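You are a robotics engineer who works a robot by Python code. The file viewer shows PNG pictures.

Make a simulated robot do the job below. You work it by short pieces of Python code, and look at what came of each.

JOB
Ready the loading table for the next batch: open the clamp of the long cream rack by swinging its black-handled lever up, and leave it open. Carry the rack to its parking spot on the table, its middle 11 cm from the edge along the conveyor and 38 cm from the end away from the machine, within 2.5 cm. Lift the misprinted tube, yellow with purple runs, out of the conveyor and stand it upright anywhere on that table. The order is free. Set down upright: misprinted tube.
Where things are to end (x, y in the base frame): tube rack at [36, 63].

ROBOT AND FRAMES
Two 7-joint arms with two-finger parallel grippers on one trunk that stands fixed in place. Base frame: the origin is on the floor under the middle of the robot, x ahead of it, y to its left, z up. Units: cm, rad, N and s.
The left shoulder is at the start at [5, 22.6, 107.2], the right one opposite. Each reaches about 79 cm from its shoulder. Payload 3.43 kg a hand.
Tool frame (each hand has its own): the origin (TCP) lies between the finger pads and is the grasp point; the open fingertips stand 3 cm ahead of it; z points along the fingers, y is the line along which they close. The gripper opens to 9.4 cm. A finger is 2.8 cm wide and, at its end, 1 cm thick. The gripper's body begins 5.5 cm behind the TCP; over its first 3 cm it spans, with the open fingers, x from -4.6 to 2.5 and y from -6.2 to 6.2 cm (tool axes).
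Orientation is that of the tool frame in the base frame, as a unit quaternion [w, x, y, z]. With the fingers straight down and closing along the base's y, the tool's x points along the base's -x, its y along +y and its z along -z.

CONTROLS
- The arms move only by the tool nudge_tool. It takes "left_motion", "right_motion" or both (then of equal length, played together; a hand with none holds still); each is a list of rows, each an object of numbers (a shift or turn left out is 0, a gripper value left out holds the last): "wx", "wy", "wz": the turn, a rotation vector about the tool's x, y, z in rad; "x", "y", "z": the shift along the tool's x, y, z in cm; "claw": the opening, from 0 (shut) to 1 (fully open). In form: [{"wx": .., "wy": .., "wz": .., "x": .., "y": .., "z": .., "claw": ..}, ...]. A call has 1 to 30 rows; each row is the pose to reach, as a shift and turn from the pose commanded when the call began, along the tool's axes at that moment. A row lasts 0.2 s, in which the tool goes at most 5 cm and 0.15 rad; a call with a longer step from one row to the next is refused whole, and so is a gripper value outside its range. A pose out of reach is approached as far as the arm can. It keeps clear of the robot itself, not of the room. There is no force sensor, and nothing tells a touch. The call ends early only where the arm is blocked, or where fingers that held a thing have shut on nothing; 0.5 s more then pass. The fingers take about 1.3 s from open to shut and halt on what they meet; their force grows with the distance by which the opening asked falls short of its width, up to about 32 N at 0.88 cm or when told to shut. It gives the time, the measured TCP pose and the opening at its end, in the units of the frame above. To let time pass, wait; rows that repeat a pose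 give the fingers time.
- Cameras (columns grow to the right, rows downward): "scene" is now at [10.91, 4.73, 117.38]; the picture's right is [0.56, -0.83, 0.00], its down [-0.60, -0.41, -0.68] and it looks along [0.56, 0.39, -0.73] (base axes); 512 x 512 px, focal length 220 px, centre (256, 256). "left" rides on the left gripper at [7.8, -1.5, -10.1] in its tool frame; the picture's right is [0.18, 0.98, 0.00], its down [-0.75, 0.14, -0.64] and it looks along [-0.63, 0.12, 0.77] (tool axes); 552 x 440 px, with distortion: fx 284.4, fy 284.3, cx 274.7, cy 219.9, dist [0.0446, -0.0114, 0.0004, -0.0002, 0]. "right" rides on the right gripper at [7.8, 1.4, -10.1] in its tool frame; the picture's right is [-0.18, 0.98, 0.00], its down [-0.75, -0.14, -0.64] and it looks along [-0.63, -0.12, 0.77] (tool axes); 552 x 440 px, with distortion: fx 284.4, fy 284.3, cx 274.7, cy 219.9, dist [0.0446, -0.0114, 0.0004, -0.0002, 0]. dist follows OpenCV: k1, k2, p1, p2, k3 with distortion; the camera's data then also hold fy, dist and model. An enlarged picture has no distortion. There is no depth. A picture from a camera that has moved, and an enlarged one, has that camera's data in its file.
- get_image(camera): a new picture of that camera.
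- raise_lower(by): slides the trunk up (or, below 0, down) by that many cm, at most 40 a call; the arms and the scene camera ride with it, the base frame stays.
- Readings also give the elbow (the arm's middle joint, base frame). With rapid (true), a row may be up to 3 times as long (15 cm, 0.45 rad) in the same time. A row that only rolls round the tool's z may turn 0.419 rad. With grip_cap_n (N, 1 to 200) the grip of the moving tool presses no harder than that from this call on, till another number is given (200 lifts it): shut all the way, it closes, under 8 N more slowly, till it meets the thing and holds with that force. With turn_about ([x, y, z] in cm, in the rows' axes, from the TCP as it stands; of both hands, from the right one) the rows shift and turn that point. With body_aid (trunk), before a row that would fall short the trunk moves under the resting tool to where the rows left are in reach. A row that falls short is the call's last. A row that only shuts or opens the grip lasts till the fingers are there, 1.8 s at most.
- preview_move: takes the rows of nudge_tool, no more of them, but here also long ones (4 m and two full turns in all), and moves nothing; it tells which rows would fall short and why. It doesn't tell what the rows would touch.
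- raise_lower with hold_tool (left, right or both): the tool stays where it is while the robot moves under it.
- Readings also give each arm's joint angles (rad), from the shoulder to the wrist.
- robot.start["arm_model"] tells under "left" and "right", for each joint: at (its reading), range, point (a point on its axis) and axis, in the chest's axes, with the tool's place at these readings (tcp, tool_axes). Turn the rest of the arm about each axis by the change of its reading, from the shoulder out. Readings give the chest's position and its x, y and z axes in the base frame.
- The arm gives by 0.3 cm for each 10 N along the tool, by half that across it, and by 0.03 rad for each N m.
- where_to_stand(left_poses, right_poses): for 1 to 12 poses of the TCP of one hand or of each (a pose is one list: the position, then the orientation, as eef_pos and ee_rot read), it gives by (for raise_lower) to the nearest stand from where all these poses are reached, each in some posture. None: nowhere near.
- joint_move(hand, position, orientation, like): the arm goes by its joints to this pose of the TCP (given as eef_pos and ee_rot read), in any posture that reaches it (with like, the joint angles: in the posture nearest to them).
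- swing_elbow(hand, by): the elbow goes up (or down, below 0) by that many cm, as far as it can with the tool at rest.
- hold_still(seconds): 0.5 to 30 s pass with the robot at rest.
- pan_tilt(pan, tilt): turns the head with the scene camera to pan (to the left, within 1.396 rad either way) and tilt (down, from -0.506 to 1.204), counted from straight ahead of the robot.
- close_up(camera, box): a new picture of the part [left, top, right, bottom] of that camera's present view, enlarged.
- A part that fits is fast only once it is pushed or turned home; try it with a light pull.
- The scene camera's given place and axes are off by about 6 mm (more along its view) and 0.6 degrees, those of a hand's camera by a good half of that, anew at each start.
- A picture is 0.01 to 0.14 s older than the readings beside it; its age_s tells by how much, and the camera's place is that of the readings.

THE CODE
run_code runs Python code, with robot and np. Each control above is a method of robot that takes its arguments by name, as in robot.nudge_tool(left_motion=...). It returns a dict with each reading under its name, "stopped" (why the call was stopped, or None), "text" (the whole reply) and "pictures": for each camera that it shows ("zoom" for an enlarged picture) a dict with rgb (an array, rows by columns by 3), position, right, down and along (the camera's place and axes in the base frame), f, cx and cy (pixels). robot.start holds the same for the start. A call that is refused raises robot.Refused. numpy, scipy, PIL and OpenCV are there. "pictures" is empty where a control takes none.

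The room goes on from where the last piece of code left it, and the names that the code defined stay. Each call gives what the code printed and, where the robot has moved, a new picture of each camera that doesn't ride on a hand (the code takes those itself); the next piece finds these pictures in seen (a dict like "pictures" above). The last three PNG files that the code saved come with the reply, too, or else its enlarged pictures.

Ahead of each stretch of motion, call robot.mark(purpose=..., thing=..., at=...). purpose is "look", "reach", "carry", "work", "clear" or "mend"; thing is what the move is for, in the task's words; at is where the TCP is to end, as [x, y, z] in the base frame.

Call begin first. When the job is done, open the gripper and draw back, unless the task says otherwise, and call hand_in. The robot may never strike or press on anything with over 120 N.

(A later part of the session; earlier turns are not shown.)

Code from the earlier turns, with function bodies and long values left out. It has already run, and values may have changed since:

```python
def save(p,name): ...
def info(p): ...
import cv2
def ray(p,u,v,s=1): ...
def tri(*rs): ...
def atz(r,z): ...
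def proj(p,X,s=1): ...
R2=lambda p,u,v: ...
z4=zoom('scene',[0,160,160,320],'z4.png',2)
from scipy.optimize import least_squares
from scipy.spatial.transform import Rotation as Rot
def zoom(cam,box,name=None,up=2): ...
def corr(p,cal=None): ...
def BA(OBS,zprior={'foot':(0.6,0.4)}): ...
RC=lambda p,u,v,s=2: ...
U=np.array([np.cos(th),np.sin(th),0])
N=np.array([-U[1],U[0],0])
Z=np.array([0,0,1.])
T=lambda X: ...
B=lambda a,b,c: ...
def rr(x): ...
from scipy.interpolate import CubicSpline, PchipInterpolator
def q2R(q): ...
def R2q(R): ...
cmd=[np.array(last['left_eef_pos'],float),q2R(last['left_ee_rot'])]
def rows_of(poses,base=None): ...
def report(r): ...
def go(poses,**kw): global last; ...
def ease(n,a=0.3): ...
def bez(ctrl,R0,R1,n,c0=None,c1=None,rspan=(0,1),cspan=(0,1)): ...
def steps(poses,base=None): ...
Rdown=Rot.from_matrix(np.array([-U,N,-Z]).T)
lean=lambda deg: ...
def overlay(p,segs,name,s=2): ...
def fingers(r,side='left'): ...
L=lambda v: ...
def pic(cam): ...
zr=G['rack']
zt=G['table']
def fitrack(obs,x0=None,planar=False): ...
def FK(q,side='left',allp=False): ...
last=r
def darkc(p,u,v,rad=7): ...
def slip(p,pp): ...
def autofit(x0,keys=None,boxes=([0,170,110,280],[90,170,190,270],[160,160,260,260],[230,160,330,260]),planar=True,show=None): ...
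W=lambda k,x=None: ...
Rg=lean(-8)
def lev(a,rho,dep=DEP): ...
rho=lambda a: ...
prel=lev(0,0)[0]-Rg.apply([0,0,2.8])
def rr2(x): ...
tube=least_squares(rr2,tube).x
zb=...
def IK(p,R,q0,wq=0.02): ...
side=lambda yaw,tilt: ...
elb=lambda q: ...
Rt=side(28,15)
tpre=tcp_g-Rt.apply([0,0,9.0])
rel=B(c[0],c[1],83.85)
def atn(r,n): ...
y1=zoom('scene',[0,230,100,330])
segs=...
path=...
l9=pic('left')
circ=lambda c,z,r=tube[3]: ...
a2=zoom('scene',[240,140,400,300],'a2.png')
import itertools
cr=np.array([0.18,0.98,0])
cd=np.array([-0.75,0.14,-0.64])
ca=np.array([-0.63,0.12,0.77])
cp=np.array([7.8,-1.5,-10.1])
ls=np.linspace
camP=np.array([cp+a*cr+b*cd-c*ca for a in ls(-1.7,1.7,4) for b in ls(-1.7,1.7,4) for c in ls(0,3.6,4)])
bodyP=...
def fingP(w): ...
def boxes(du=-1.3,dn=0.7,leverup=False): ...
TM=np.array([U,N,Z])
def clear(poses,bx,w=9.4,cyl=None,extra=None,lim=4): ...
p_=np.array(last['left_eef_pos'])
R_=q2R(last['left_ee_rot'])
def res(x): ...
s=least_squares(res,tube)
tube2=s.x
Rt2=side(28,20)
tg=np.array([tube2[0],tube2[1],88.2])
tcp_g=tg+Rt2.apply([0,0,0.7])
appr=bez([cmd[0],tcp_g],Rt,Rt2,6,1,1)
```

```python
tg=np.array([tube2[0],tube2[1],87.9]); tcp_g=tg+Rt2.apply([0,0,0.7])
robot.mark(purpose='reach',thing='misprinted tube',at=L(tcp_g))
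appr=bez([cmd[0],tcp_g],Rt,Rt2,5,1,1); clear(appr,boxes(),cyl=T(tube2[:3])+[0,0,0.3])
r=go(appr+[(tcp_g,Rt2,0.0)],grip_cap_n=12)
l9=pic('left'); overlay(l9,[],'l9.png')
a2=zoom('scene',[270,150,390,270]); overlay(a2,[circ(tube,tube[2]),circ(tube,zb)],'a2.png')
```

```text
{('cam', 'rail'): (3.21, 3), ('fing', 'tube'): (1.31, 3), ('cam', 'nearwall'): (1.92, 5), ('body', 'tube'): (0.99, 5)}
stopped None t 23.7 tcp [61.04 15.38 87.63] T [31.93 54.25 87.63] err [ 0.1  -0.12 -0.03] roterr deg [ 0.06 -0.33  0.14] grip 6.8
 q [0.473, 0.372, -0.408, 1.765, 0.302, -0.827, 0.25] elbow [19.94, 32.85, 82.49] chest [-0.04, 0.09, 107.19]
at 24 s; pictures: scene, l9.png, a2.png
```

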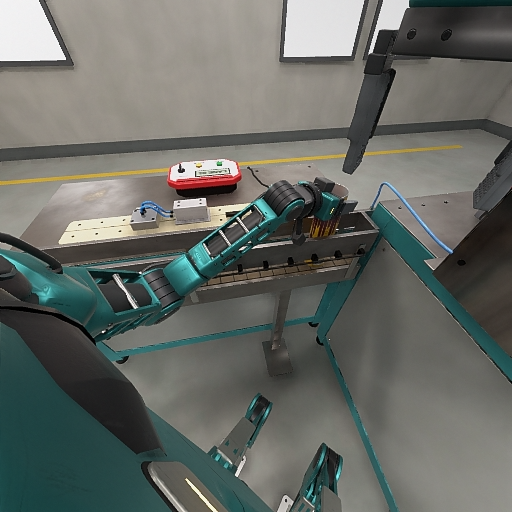

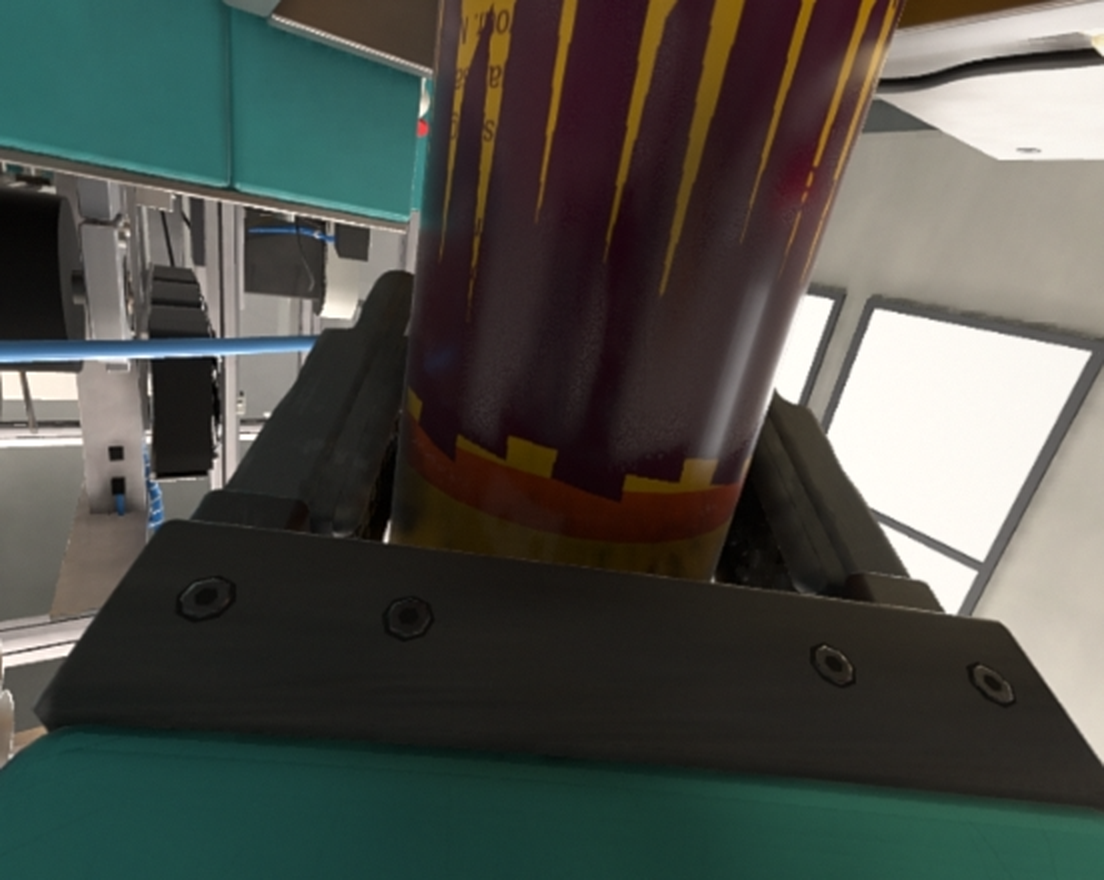

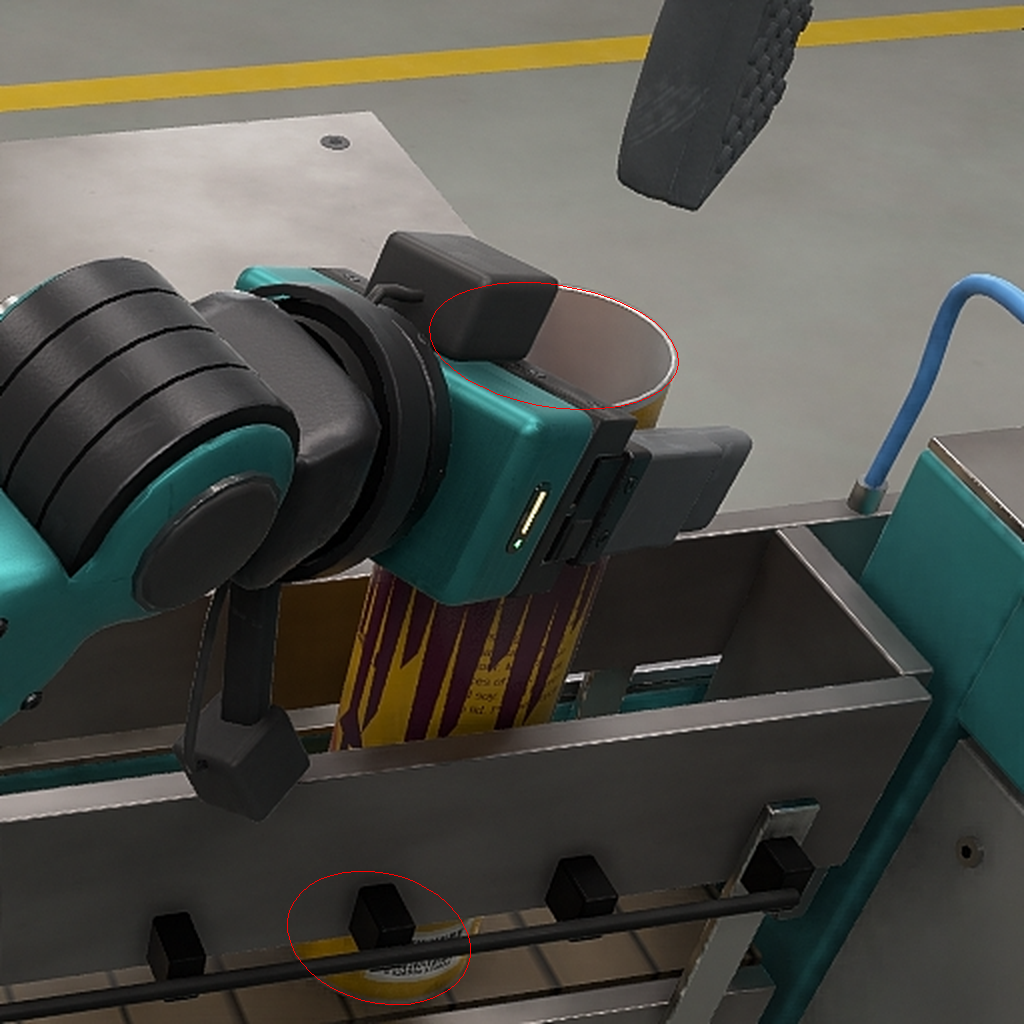

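```python
Rp=side(35,20); tp=B(39.8,67.5,87.9+zt-zb); tcp_p=tp+Rp.apply([0,0,0.7])
def along(C,R0,R1,n,rspan=(0,1),c0=None,c1=None,cspan=(0,1),a=0.25):
    C=np.array(C); Ls=np.r_[0,np.cumsum(np.linalg.norm(np.diff(C,axis=0),axis=1))]; Ls/=Ls[-1]; w=(R0.inv()*R1).as_rotvec(); out=[]
    for s in ease(n,a):
        f=np.clip((s-rspan[0])/(rspan[1]-rspan[0]),0,1); g=np.clip((s-cspan[0])/(cspan[1]-cspan[0]),0,1)
        out.append((np.array([np.interp(s,Ls,C[:,j]) for j in range(3)]),R0*Rot.from_rotvec(w*f),None if c0 is None else c0+(c1-c0)*g))
    return out
def bz(ctrl,m=100):
    from math import comb
    ctrl=np.array(ctrl,float); t=np.linspace(0,1,m); k=len(ctrl)-1
    return list(sum(comb(k,i)*((1-t)**(k-i)*t**i)[:,None]*ctrl[i] for i in range(k+1)))
a_=tcp_g+[0,0,12.5]; b_=np.r_[tcp_p[:2],a_[2]-1]
C=[tcp_g]+bz([a_,a_+[0,0,5.5],b_+[0,0,6.5],b_])+[tcp_p+[0,0,1.3]]
carry=along(C,Rt2,Rp,20,rspan=(0.35,0.8)); steps(carry)
load=Rt2.inv().apply(np.array([X for z in ls(zb,90.7,25) for X in circ(tube,z)])-np.array(last['left_eef_pos']))
clear(along(C,Rt2,Rp,80,rspan=(0.35,0.8)),boxes(),6.8,extra=load)
pv=robot.preview_move(left_motion=rows_of(carry+[(tcp_p,Rp)]))['text']; print(pv)
if pv.startswith('every'):
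    robot.mark(purpose='carry',thing='misprinted tube',at=L(tcp_p))
    r=go(carry)
    tc=np.array(r['left_eef_pos'])-Rp.apply([0,0,0.7]); dz=tc[2]-87.9
    l9=pic('left'); overlay(l9,[],'l9.png')
    a2=zoom('scene',[260,115,390,245]); overlay(a2,[circ(tc,tube[2]+dz),circ(tc,zb+dz),circ(tc,78+dz)],'a2.png')
```

```text
rows 20 max step 2.31 0.017
{('cam', 'nearwall'): (1.94, 1), ('cam', 'rail'): (3.27, 1), ('load', 'nearwall'): (0.69, 28), ('load', 'farwall'): (0.74, 30), ('load', 'rail'): (1.69, 26), ('load', 'table'): (1.33, 80)}
every row is in reach
stopped None t 28.0 tcp [76.64 18.69 94.09] T [40.53 67.68 94.09] err [ 0.19 -0.2   0.01] roterr deg [ 0.14  0.16 -0.12] grip 6.76
 q [1.002, 0.201, -0.414, 0.998, 0.4, -0.684, 0.077] elbow [31.11, 27.77, 92.72] chest [-0.04, 0.09, 107.19]
at 28 s; pictures: scene, l9.png, a2.png
```

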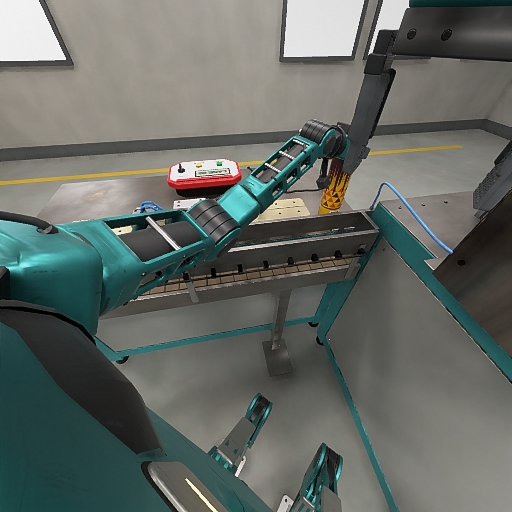

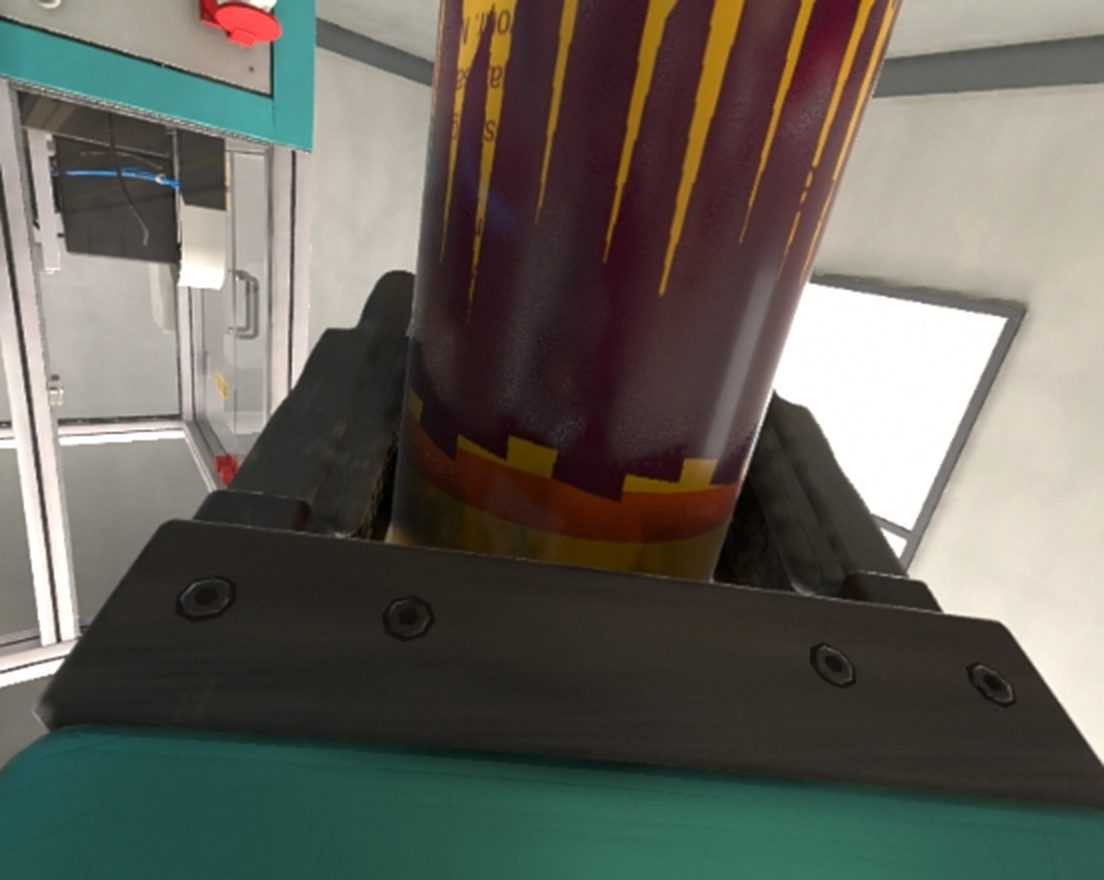

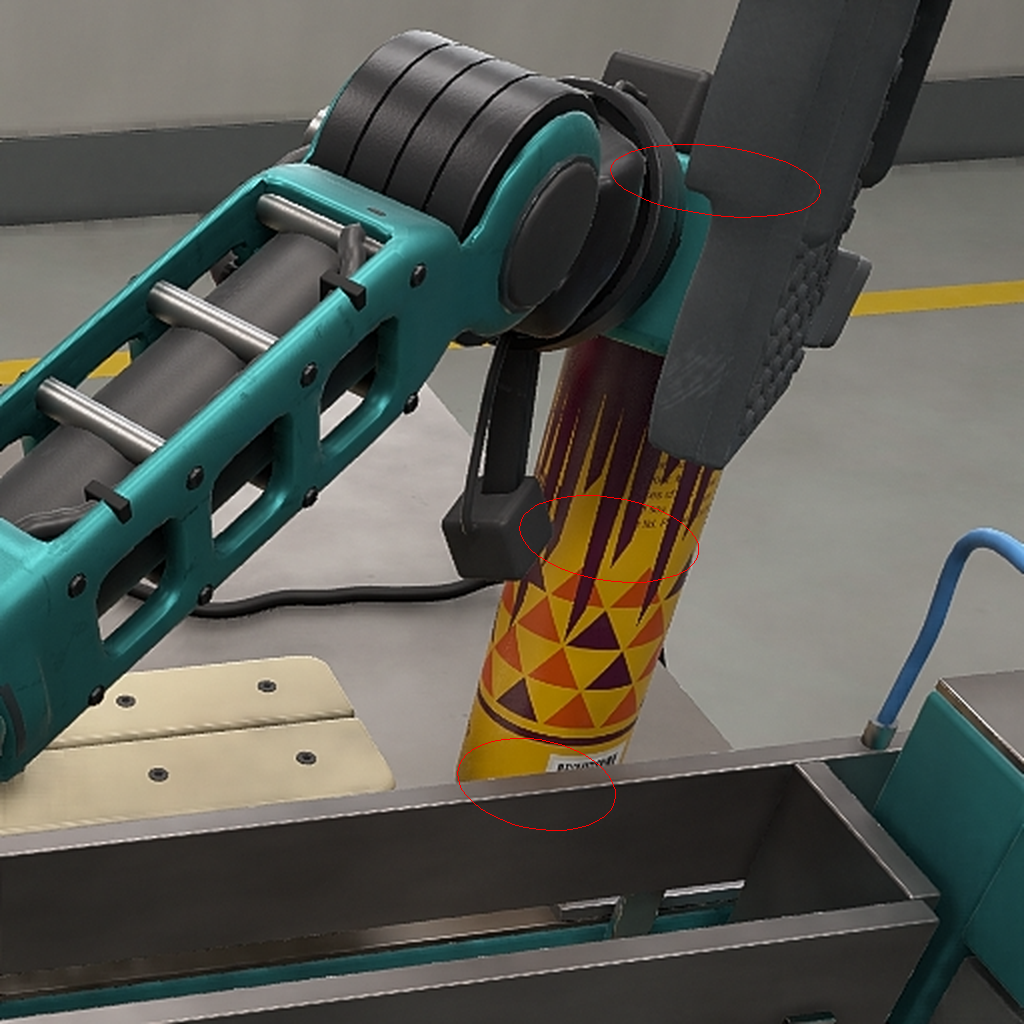

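```python
r=go(bez([cmd[0],tcp_p-[0,0,0.3]],Rp,Rp,4)); print(r['chest axes'])
l10=pic('left')
ga=lambda p: np.asarray(p['rgb']).astype(np.float32)[180:270,215:365,0]
print('shift in grip px',cv2.phaseCorrelate(ga(l9),ga(l10)))
f=FK(r['left_joint angles'])[0]+[0,0,107.2]; print('FK-cmd',T(f-cmd[0]))
a4=zoom('scene',[260,115,390,245],'a4.png')
gb=lambda p: np.asarray(p['rgb']).astype(np.float32)[290:365,250:315,1]
print('tube shift px',cv2.phaseCorrelate(gb(a2),gb(a4),cv2.createHanningWindow((65,75),cv2.CV_32F)),'per cm',proj(a4,B(38,65,78))-proj(a4,B(38,65,79)))
r1=pic('right'); overlay(r1,[circ(tp,zt)],'r1.png')
```

```text
stopped None t 29.2 tcp [76.73 18.75 92.73] T [40.55 67.79 92.73] err [ 0.21 -0.09  0.25] roterr deg [ 0.22  0.02 -0.28] grip 6.76
 q [0.991, 0.195, -0.415, 0.967, 0.403, -0.641, 0.066] elbow [31.11, 27.57, 92.12] chest [-0.07, 0.09, 107.19]
[[1.0, 0.0, 0.0004], [0.0, 1.0, 0.0], [-0.0004, 0.0, 1.0]]
shift in grip px ((0.04320236734520222, 0.12184241348941782), 0.937829815334744)
FK-cmd [ 0.19 -0.01  0.22]
tube shift px ((-3.33918054491496, 15.002273875180396), 0.7376551818847656) per cm [-3.15 10.82]
at 29 s; pictures: scene, a4.png, r1.png
```

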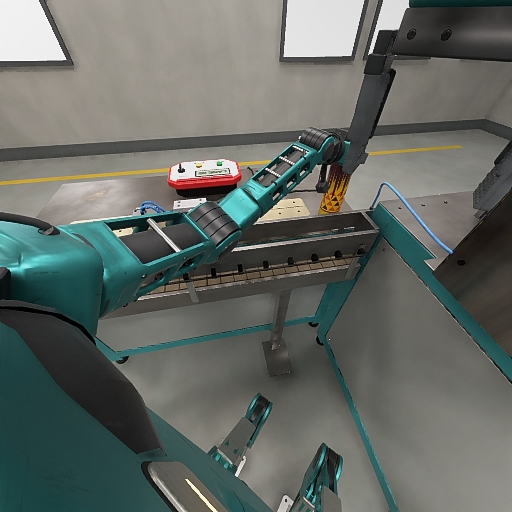

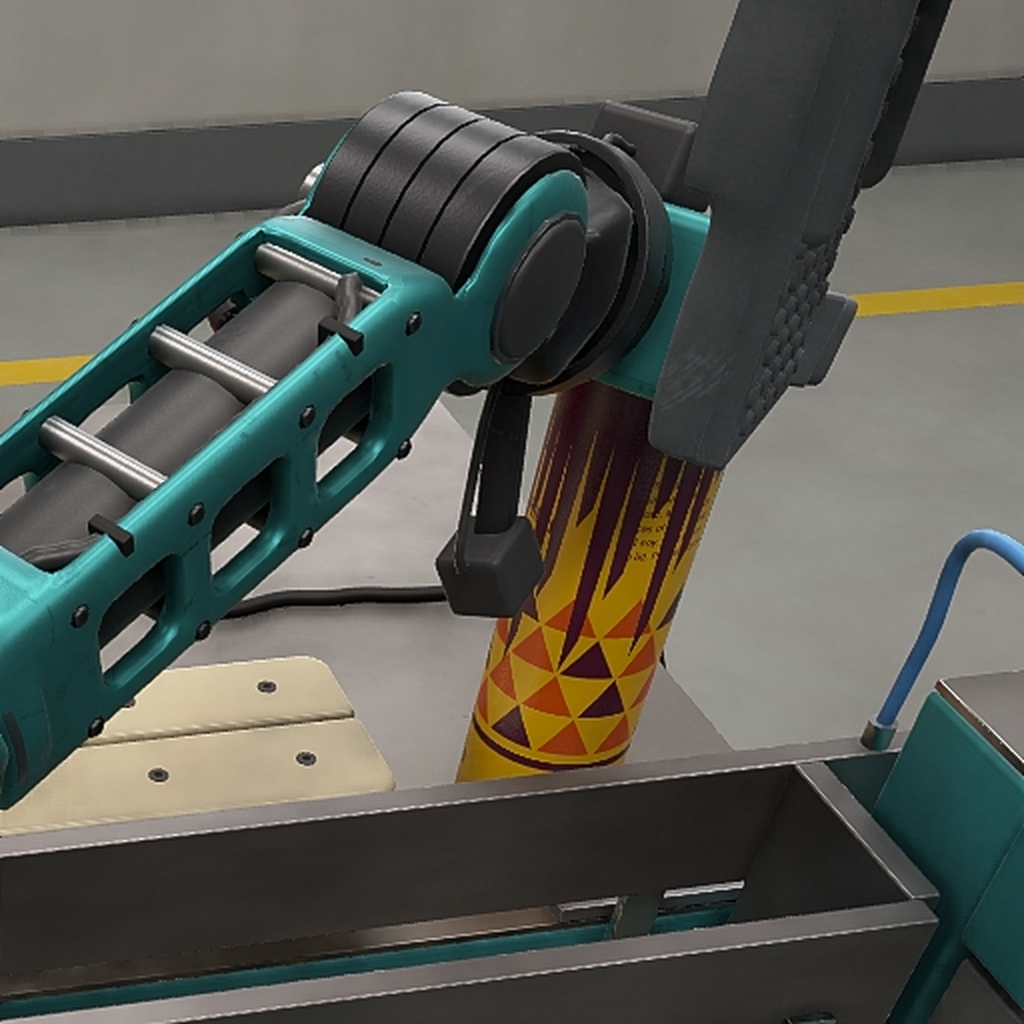

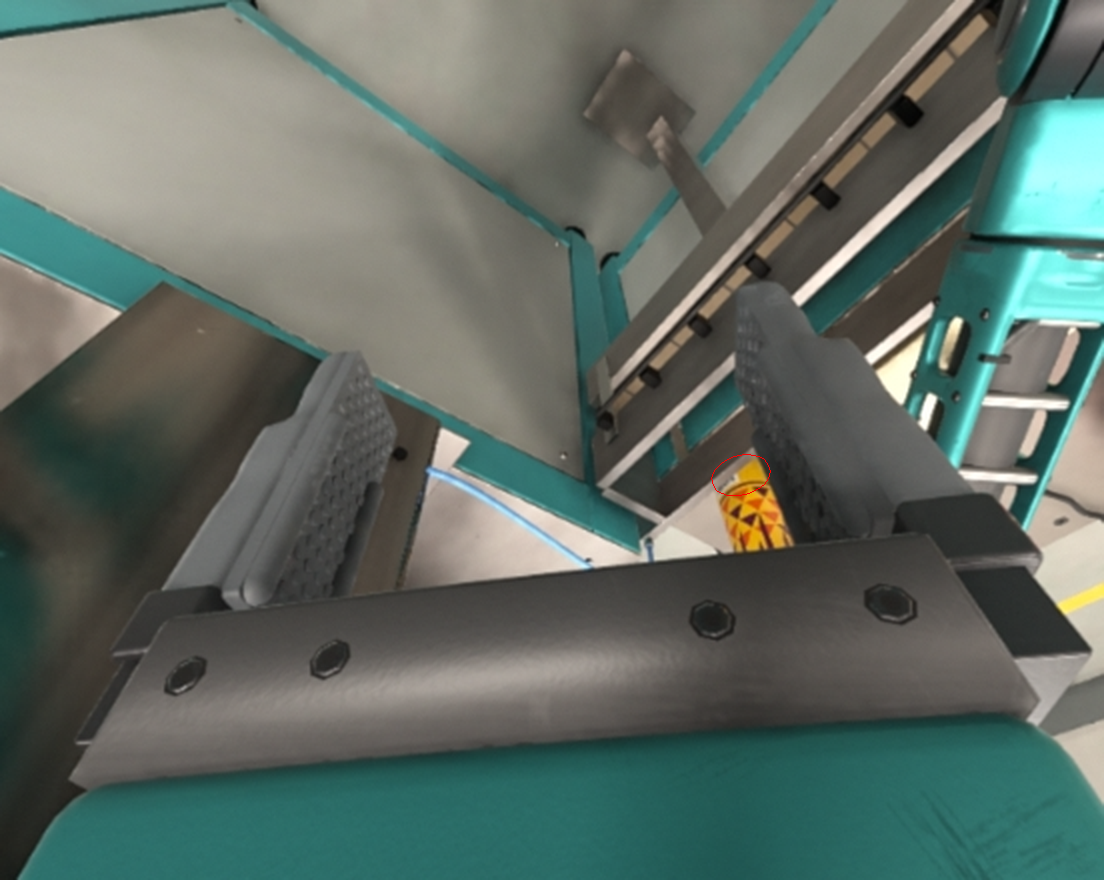

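```python
p0=cmd[0]+[0,0,0.15]; back=p0-Rp.apply([0,0,8.5])
C=[p0]+bz([back,back-Rp.apply([0,0,7]),prel-Rg.apply([0,0,13]),prel])
mv=along(C,Rp,Rg,18,rspan=(0.22,0.93),c0=1.0,c1=0.42,cspan=(0.3,0.9)); steps(mv)
cylT=np.array([40.0,67.45,96])
clear(along(C,Rp,Rg,80,rspan=(0.22,0.93),c0=1.0,c1=0.42,cspan=(0.3,0.9)),boxes(),cyl=cylT)
pv=robot.preview_move(left_motion=rows_of(mv+[lev(a,rho(a)) for a in range(0,111,15)]))['text']; print(pv)
if pv.startswith('every'):
    robot.mark(purpose='clear',thing='misprinted tube',at=L(back))
    r=go([(p0,Rp,0.0),(p0,Rp,1.0)])
    robot.mark(purpose='reach',thing='black-handled lever',at=L(lev(0,0)[0]))
    r=go(mv)
    e1=zoom('left',[170,110,390,290],'e1.png')
    e2=zoom('scene',[200,160,290,250],'e2.png')
    e3=zoom('scene',[260,115,390,245],'e3.png')
```

```text
rows 18 max step 2.9 0.117
{('body', 'tube'): (1.03, 1), ('fing', 'tube'): (1.21, 1), ('fing', 'lever'): (1.45, 80), ('fing', 'farwall'): (3.32, 80), ('fing', 'rack'): (3.06, 80)}
every row is in reach
stopped None t 30.1 tcp [76.71 18.85 92.55] T [40.46 67.84 92.55] err [ 0.12 -0.04 -0.08] roterr deg [-0.23  0.06 -0.22] grip 9.41
 q [0.993, 0.195, -0.415, 0.965, 0.408, -0.648, 0.066] elbow [31.11, 27.57, 92.12] chest [-0.04, 0.09, 107.18]
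stopped None t 34.2 tcp [51.59 40.69 83.37] T [ 7.27 65.3  83.37] err [ 0.14 -0.25 -0.01] roterr deg [ 0.23  0.01 -0.02] grip 5.2
 q [0.815, 0.84, -0.461, 1.346, 1.051, -1.775, -0.642] elbow [21.71, 44.9, 94.18] chest [-0.05, 0.09, 107.19]
at 35 s; pictures: scene, e1.png, e2.png, e3.png
```

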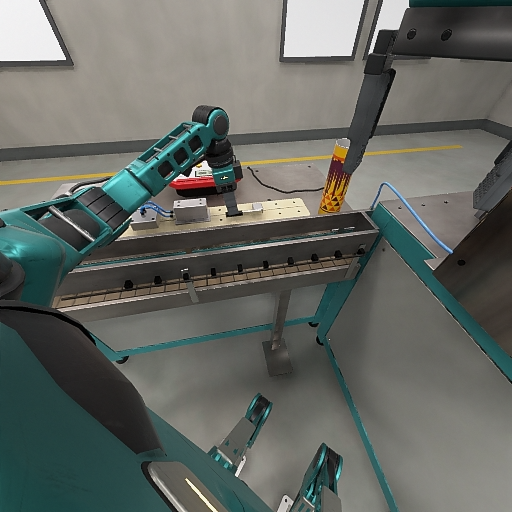

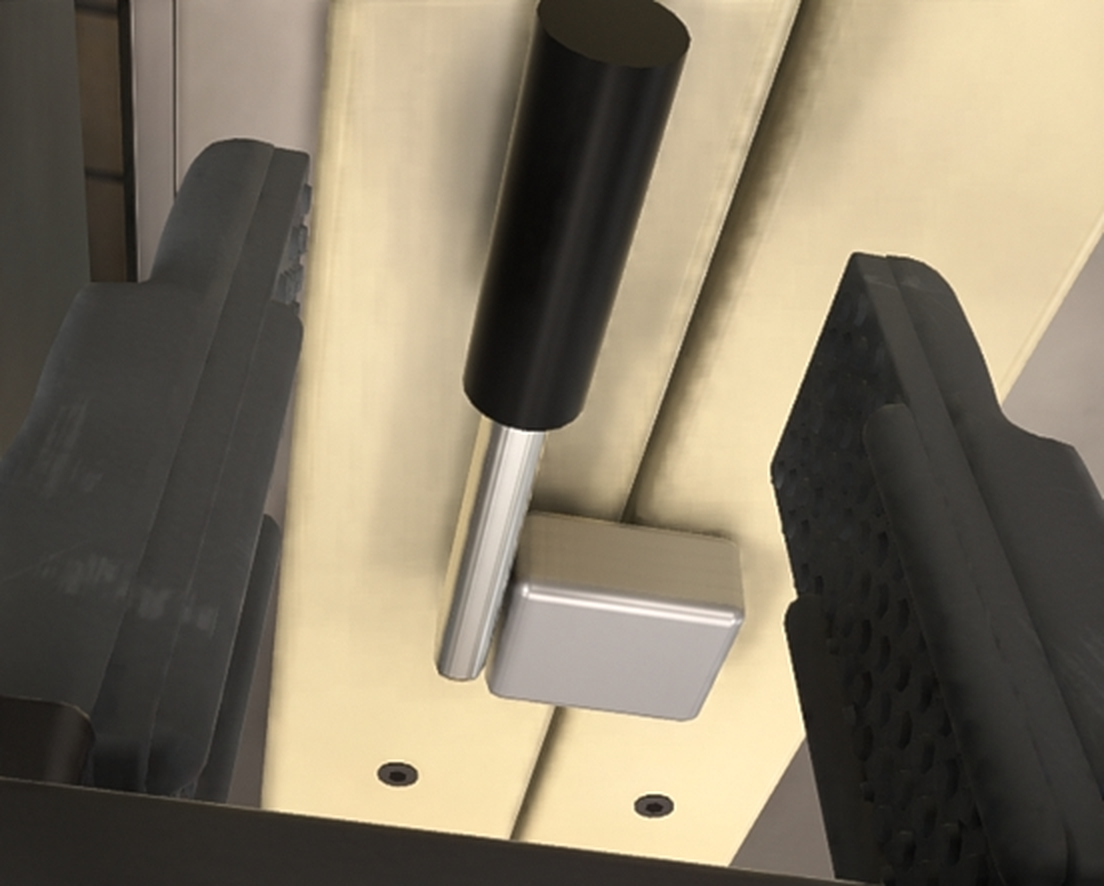

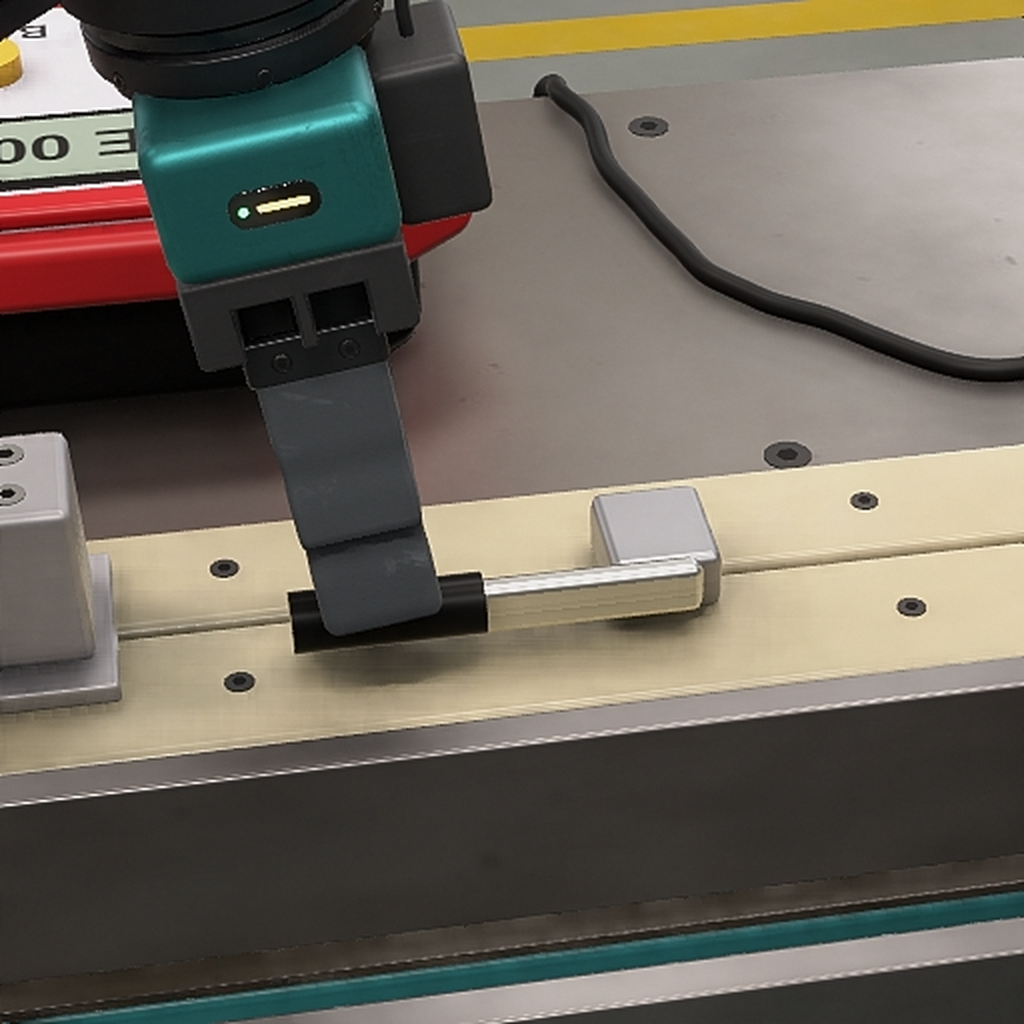

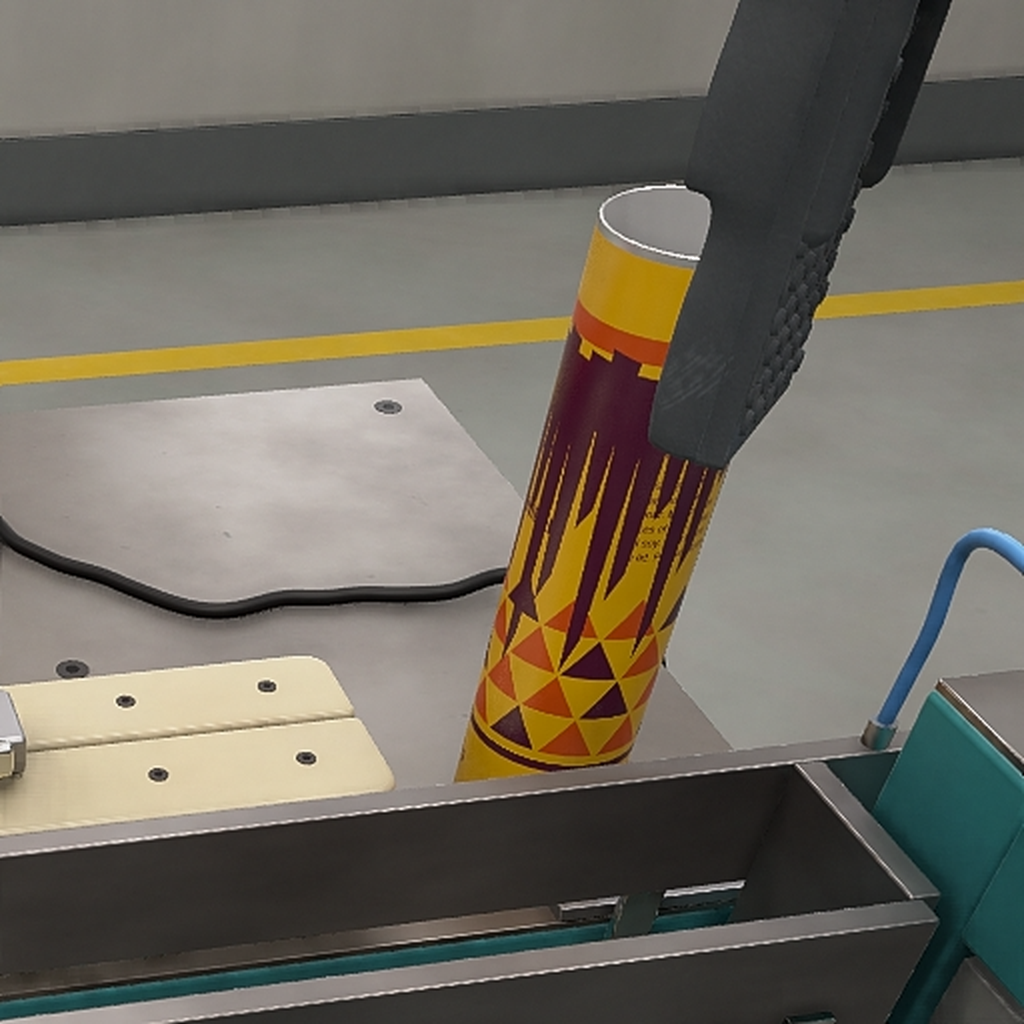

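```python
ht,e=tri(RC(e1,614,26),RC(e2,292,623)); print('tip',T(ht),e)
hr,e=tri(RC(e1,524,397),RC(e2,485,602)); print('root',T(hr),e)
print('screw',T(tri(RC(e1,397,774),RC(e2,911,607))[0]),'hinge',T(tri(RC(e1,742,616),RC(e2,593,497))[0]),T(tri(RC(e1,694,719),RC(e2,695,487))[0]))
piv=B(15.95,65.7,78.62); gh=B(7.75,65.7,78.68)
clear([lev(a,rho(a)) for a in range(0,111,5)],boxes(),1.4,cyl=cylT,lim=6)
g,_=lev(0,0)
robot.mark(purpose='reach',thing='black-handled lever',at=L(g))
r=go(bez([cmd[0],g],Rg,Rg,3,0.42,0.32)+[(g,Rg,0.0)],grip_cap_n=20)
e1=zoom('left',[170,110,390,290],'e1.png')
e2=zoom('scene',[200,160,290,250],'e2.png')
if 1.0<r['left_grip_width']<1.9:
    robot.mark(purpose='work',thing='black-handled lever',at=L(lev(45,rho(45))[0]))
    sw=[lev(a,rho(a)) for a in 45*ease(9)]; steps(sw)
    r=go(sw); print(r['chest axes'])
    e4=zoom('left',[170,110,390,290],'e4.png')
    e5=zoom('scene',[205,140,315,250],'e5.png')
```

```text
tip [ 5.81 65.64 78.68] [0.03 0.03]
root [10.87 65.62 78.76] [0.09 0.09]
screw [22.3  65.18 77.4 ] hinge [14.41 69.58 78.93] [17.25 69.64 78.86]
{('cam', 'block'): (5.84, 1), ('body', 'farwall'): (0.93, 23), ('body', 'block'): (4.84, 1), ('fing', 'farwall'): (4.1, 1), ('fing', 'table'): (5.78, 1), ('fing', 'rack'): (0.28, 1), ('fing', 'block'): (5.06, 1), ('fing', 'hinge'): (5.02, 7), ('fing', 'lever'): (0.0, 1), ('body', 'nearwall'): (1.5, 23), ('body', 'rail'): (3.59, 23), ('body', 'rack'): (4.59, 23)}
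stopped None t 36.9 tcp [51.8  40.64 80.71] T [ 7.46 65.42 80.71] err [-0.02 -0.28  0.1 ] roterr deg [-0.02  0.03 -0.04] grip 1.56
 q [0.78, 0.822, -0.473, 1.312, 1.031, -1.717, -0.658] elbow [21.28, 44.15, 93.33] chest [-0.04, 0.09, 107.19]
rows 9 max step 0.97 0.125
stopped None t 39.1 tcp [54.3  37.49 85.55] T [11.46 64.98 85.55] err [ 0.11 -0.38 -0.45] roterr deg [-0.18 -0.47  0.93] grip 1.56
 q [1.388, 0.527, -1.414, 0.901, 0.962, -2.014, -0.585] elbow [32.08, 36.16, 102.08] chest [0.03, 0.13, 107.01]
[[1.0, 0.0, -0.0011], [0.0, 1.0, -0.0007], [0.0011, 0.0007, 1.0]]
at 39 s; pictures: scene, e2.png, e4.png, e5.png
```

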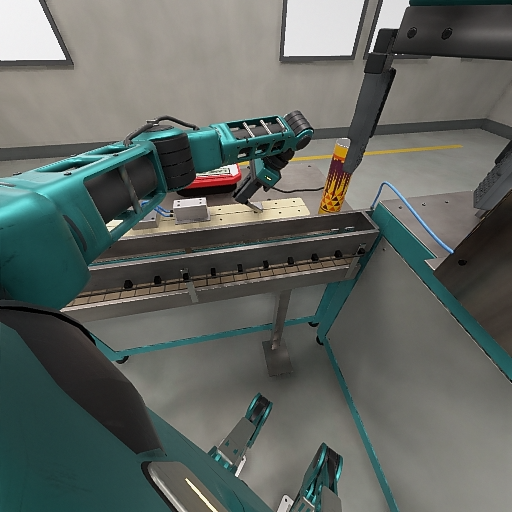

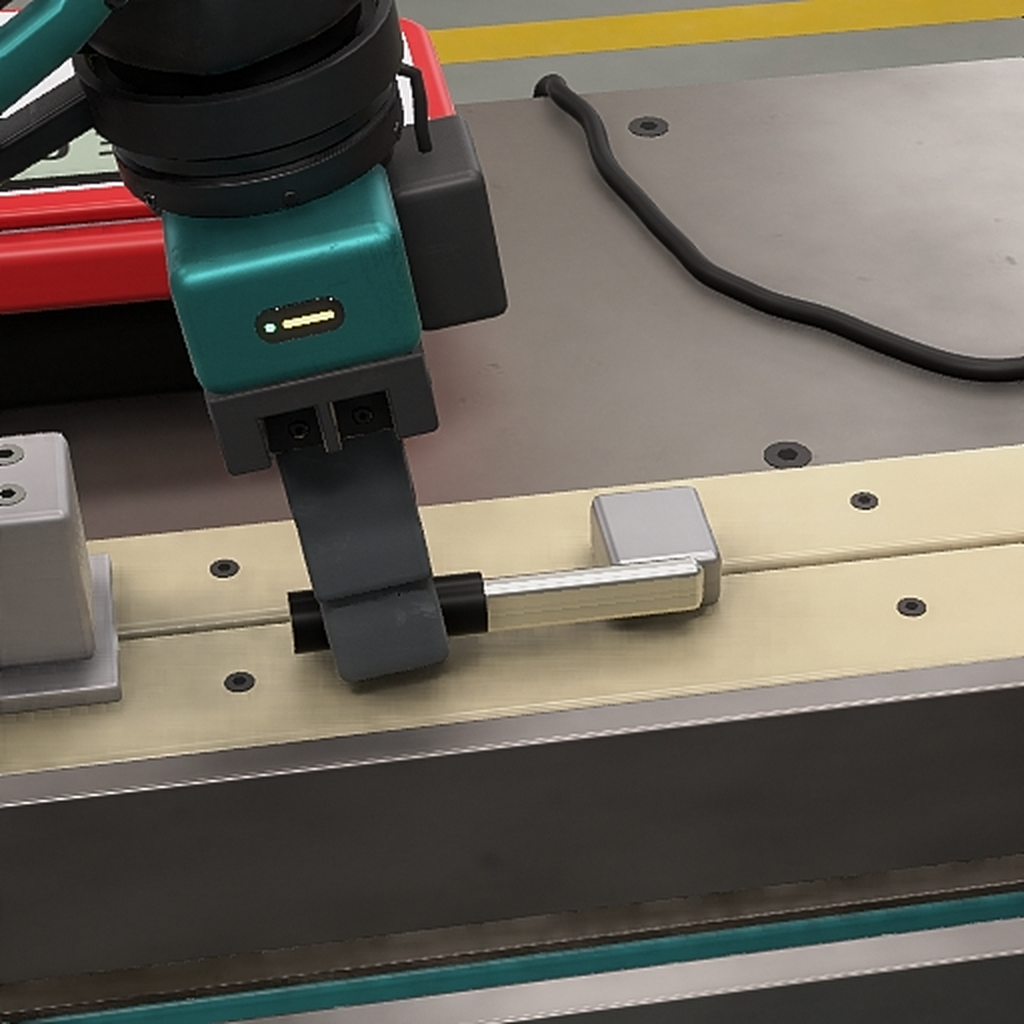

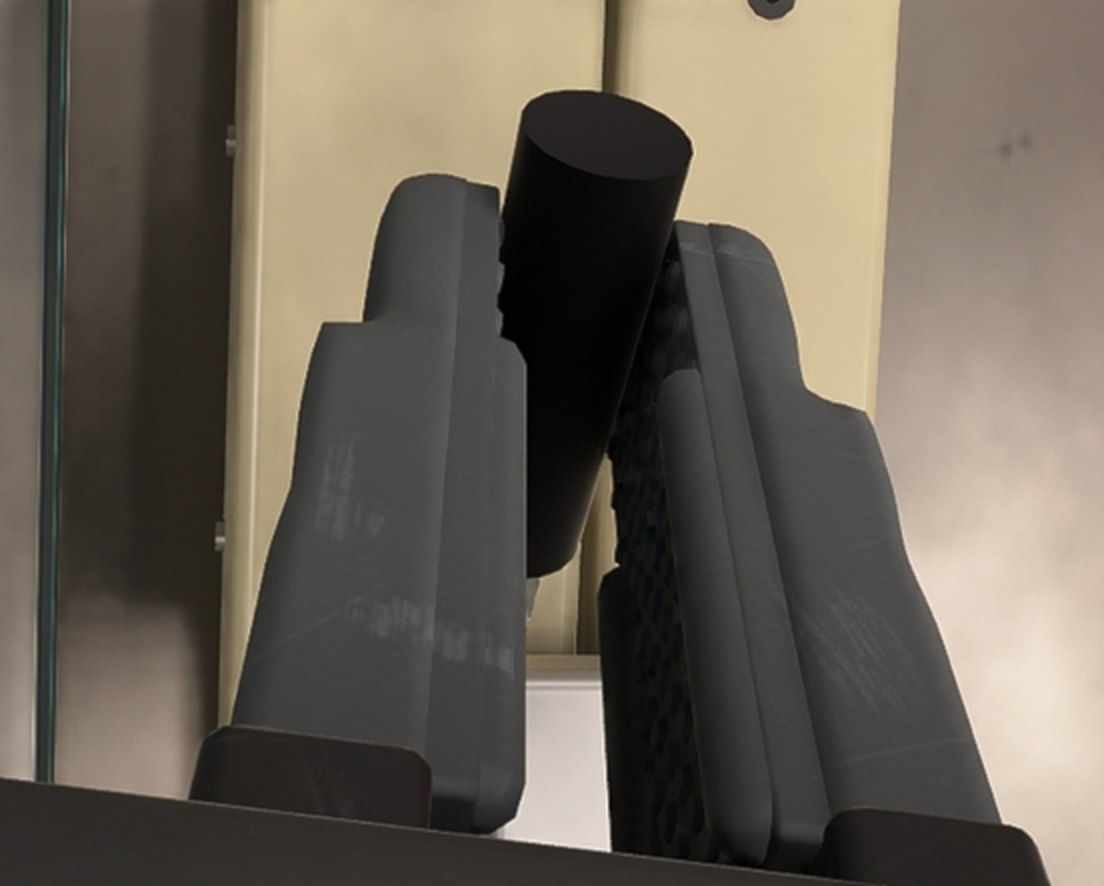

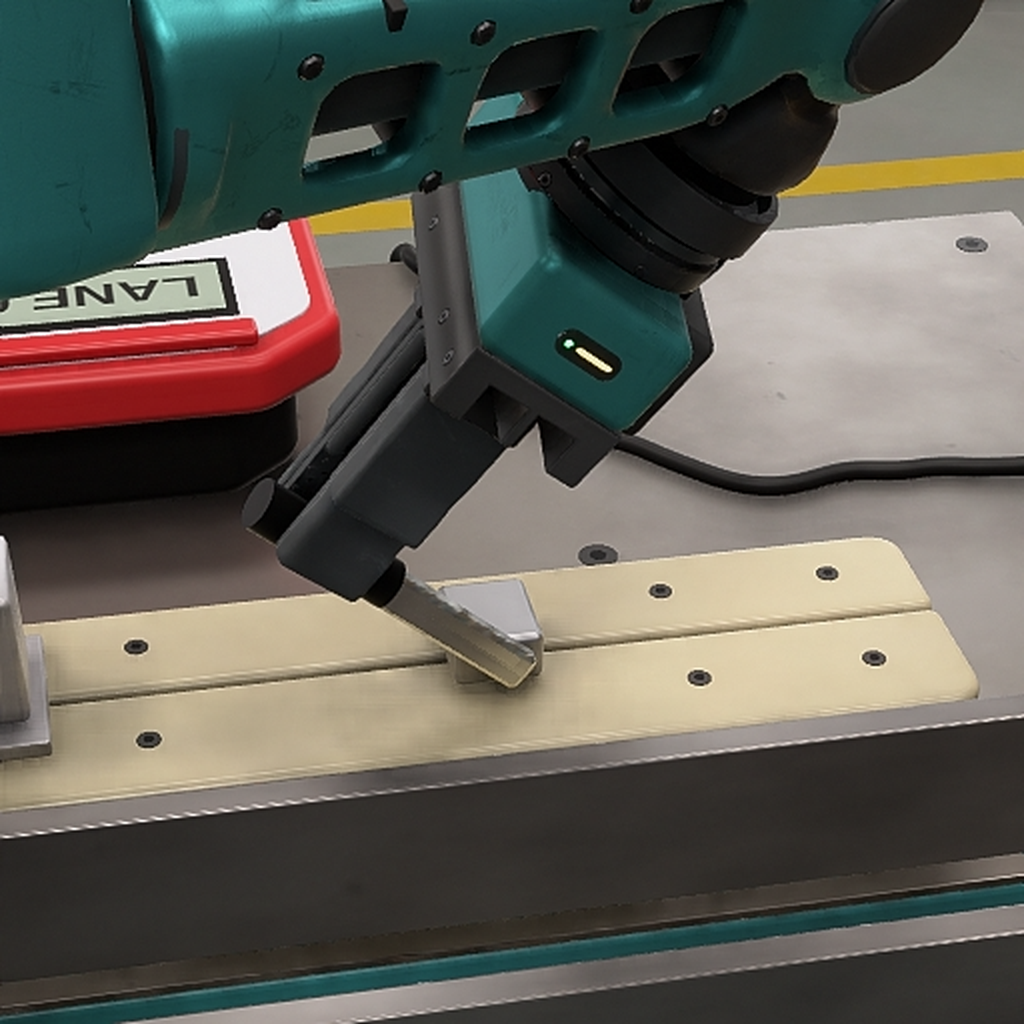

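```python
def intool(X,r=None):
    r=r or last; return q2R(r['left_ee_rot']).inv().apply(X-np.array(r['left_eef_pos']))
t45,e=tri(RC(e4,606,135),RC(e5,260,505)); print('tip',T(t45),e,'tool',intool(t45))
end=atn(RC(e5,526,668),65.5); print('bar end',T(end),'root',T(atn(RC(e5,386,583),65.62)))
d=T(t45)-T(end); print('angle',np.degrees(np.arctan2(d[2],-d[0])),'len',np.hypot(d[0],d[2]))
print('tip in tool at start',Rg.inv().apply(ht-np.array([51.8,40.64,80.71])))
so=[('screwA far',e5,136,647),('screwA near',e5,149,739),('screwB far',e5,660,591),('screwB near',e5,699,678),('screwF far',e5,827,573),('screwF near',e5,874,658)]
for k,p,u,v in so: print(k,T(atz(RC(p,u,v),zr)),T(W(k)))
overlay(e1,[],'e1.png')
l11=pic('left'); overlay(l11,[],'l11.png')
```

```text
tip [ 8.46 65.77 84.91] [0.06 0.06] tool [2.03 0.38 2.39]
bar end [16.5  65.5  78.31] root [12.05 65.62 81.94]
angle 39.391065535048995 len 10.402631761429792
tip in tool at start [1.91 0.22 1.78]
screwA far [ 4.25 70.48 77.26] [ 4.26 70.33 77.26]
screwA near [ 4.27 65.39 77.26] [ 4.28 65.17 77.25]
screwB far [22.32 70.52 77.26] [22.33 70.32 77.26]
screwB near [22.32 65.37 77.26] [22.33 65.17 77.26]
screwF far [28.36 70.54 77.26] [28.38 70.34 77.26]
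screwF near [28.36 65.39 77.26] [28.34 65.16 77.26]
at 39 s; pictures: e1.png, l11.png
```

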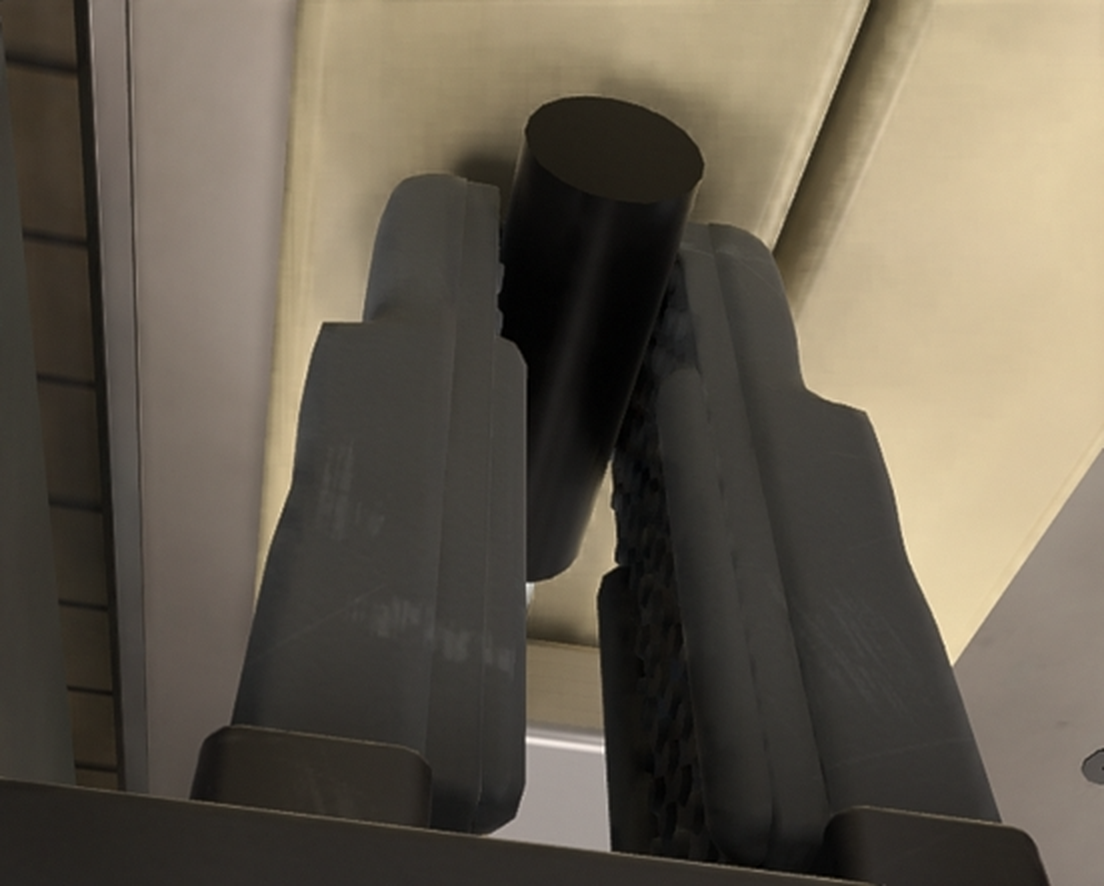

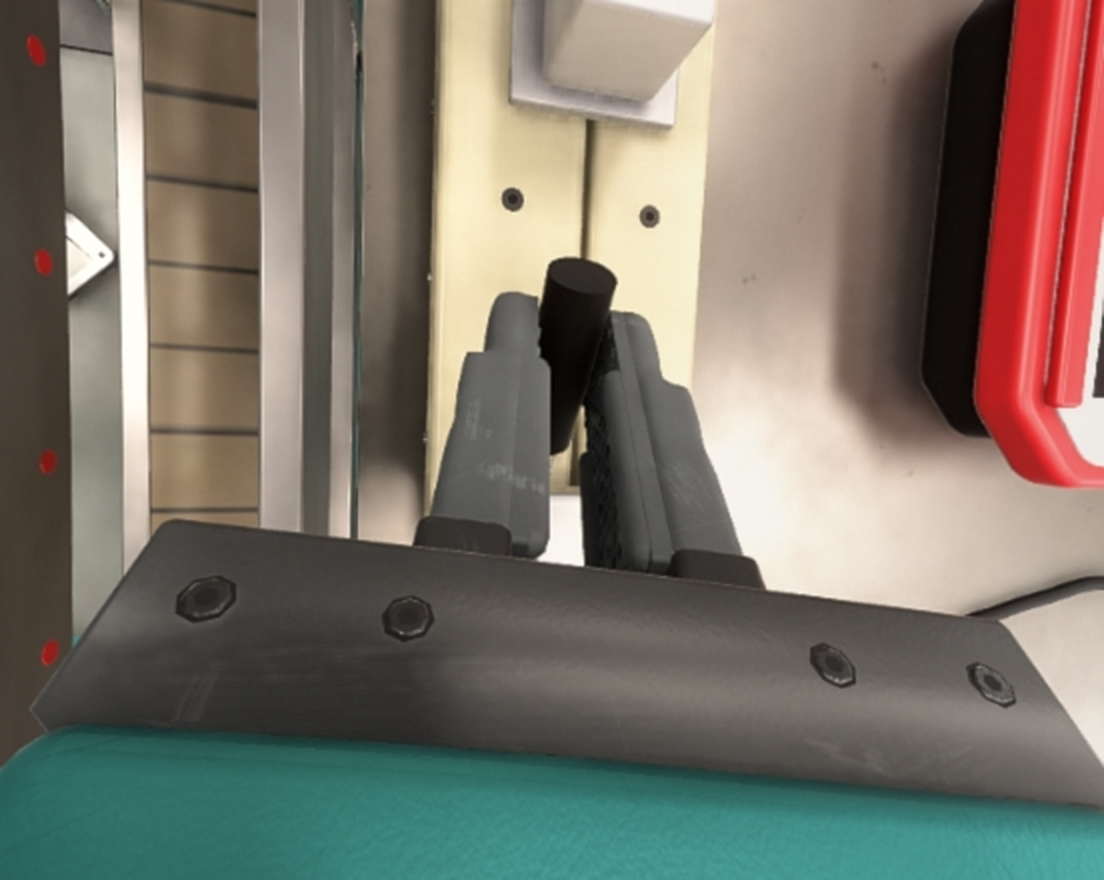

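```python
Rg2=lean(-3); piv=B(16.0,65.85,78.68); gh=B(7.95,65.85,78.68)
def lev2(a,rho,dep):
    Q=Rot.from_rotvec(N*np.radians(a)); R=Q*Rot.from_rotvec(U*np.radians(rho))*Rg2
    return (piv+Q.apply(gh-piv)-R.apply([0,0,dep]),R)
p,R=lev2(39.5,10,2.85); print(T(p),T(cmd[0]),np.degrees((R*cmd[1].inv()).magnitude()))
ks=[0,0.15,0.35,0.6,0.8,1]
fa=PchipInterpolator(ks,[39.5,39.5,40.5,46,56,68]); fr=PchipInterpolator(ks,[10,17,29,41,47,50]); fd=PchipInterpolator(ks,[2.85,2.3,2.0,1.85,1.8,1.8])
sw=[lev2(fa(s),fr(s),fd(s)) for s in ease(10,0.2)]; steps(sw); clear(sw,boxes(),1.5,cyl=cylT)
pv=robot.preview_move(left_motion=rows_of(sw+[lev2(a,52,1.8) for a in(80,90,100)]))['text']; print(pv)
if pv.startswith('every'):
    robot.mark(purpose='work',thing='black-handled lever',at=L(sw[-1][0]))
    r=go(sw); print(r['chest axes'])
    e4=zoom('left',[170,110,390,290],'e4.png')
    e5=zoom('scene',[205,140,315,250],'e5.png')
    l11=pic('left'); overlay(l11,[],'l11.png')
```

```text
[11.46 65.36 86.06] [11.35 65.36 86.  ] 1.0416308715542735
rows 10 max step 0.88 0.123
{('fing', 'lever'): (2.37, 4), ('body', 'farwall'): (3.95, 10)}
every row is in reach
stopped None t 41.7 tcp [55.61 35.08 86.22] T [14.09 64.22 86.22] err [ 0.07 -0.25 -0.44] roterr deg [-0.48 -0.96  0.87] grip 1.62
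 q [1.431, 0.489, -1.852, 1.258, 0.562, -2.018, -0.649] elbow [32.54, 35.2, 102.63] chest [-0.01, 0.12, 107.02]
[[1.0, 0.0, -0.0006], [0.0, 1.0, -0.0007], [0.0006, 0.0007, 1.0]]
at 42 s; pictures: scene, e4.png, e5.png, l11.png
```

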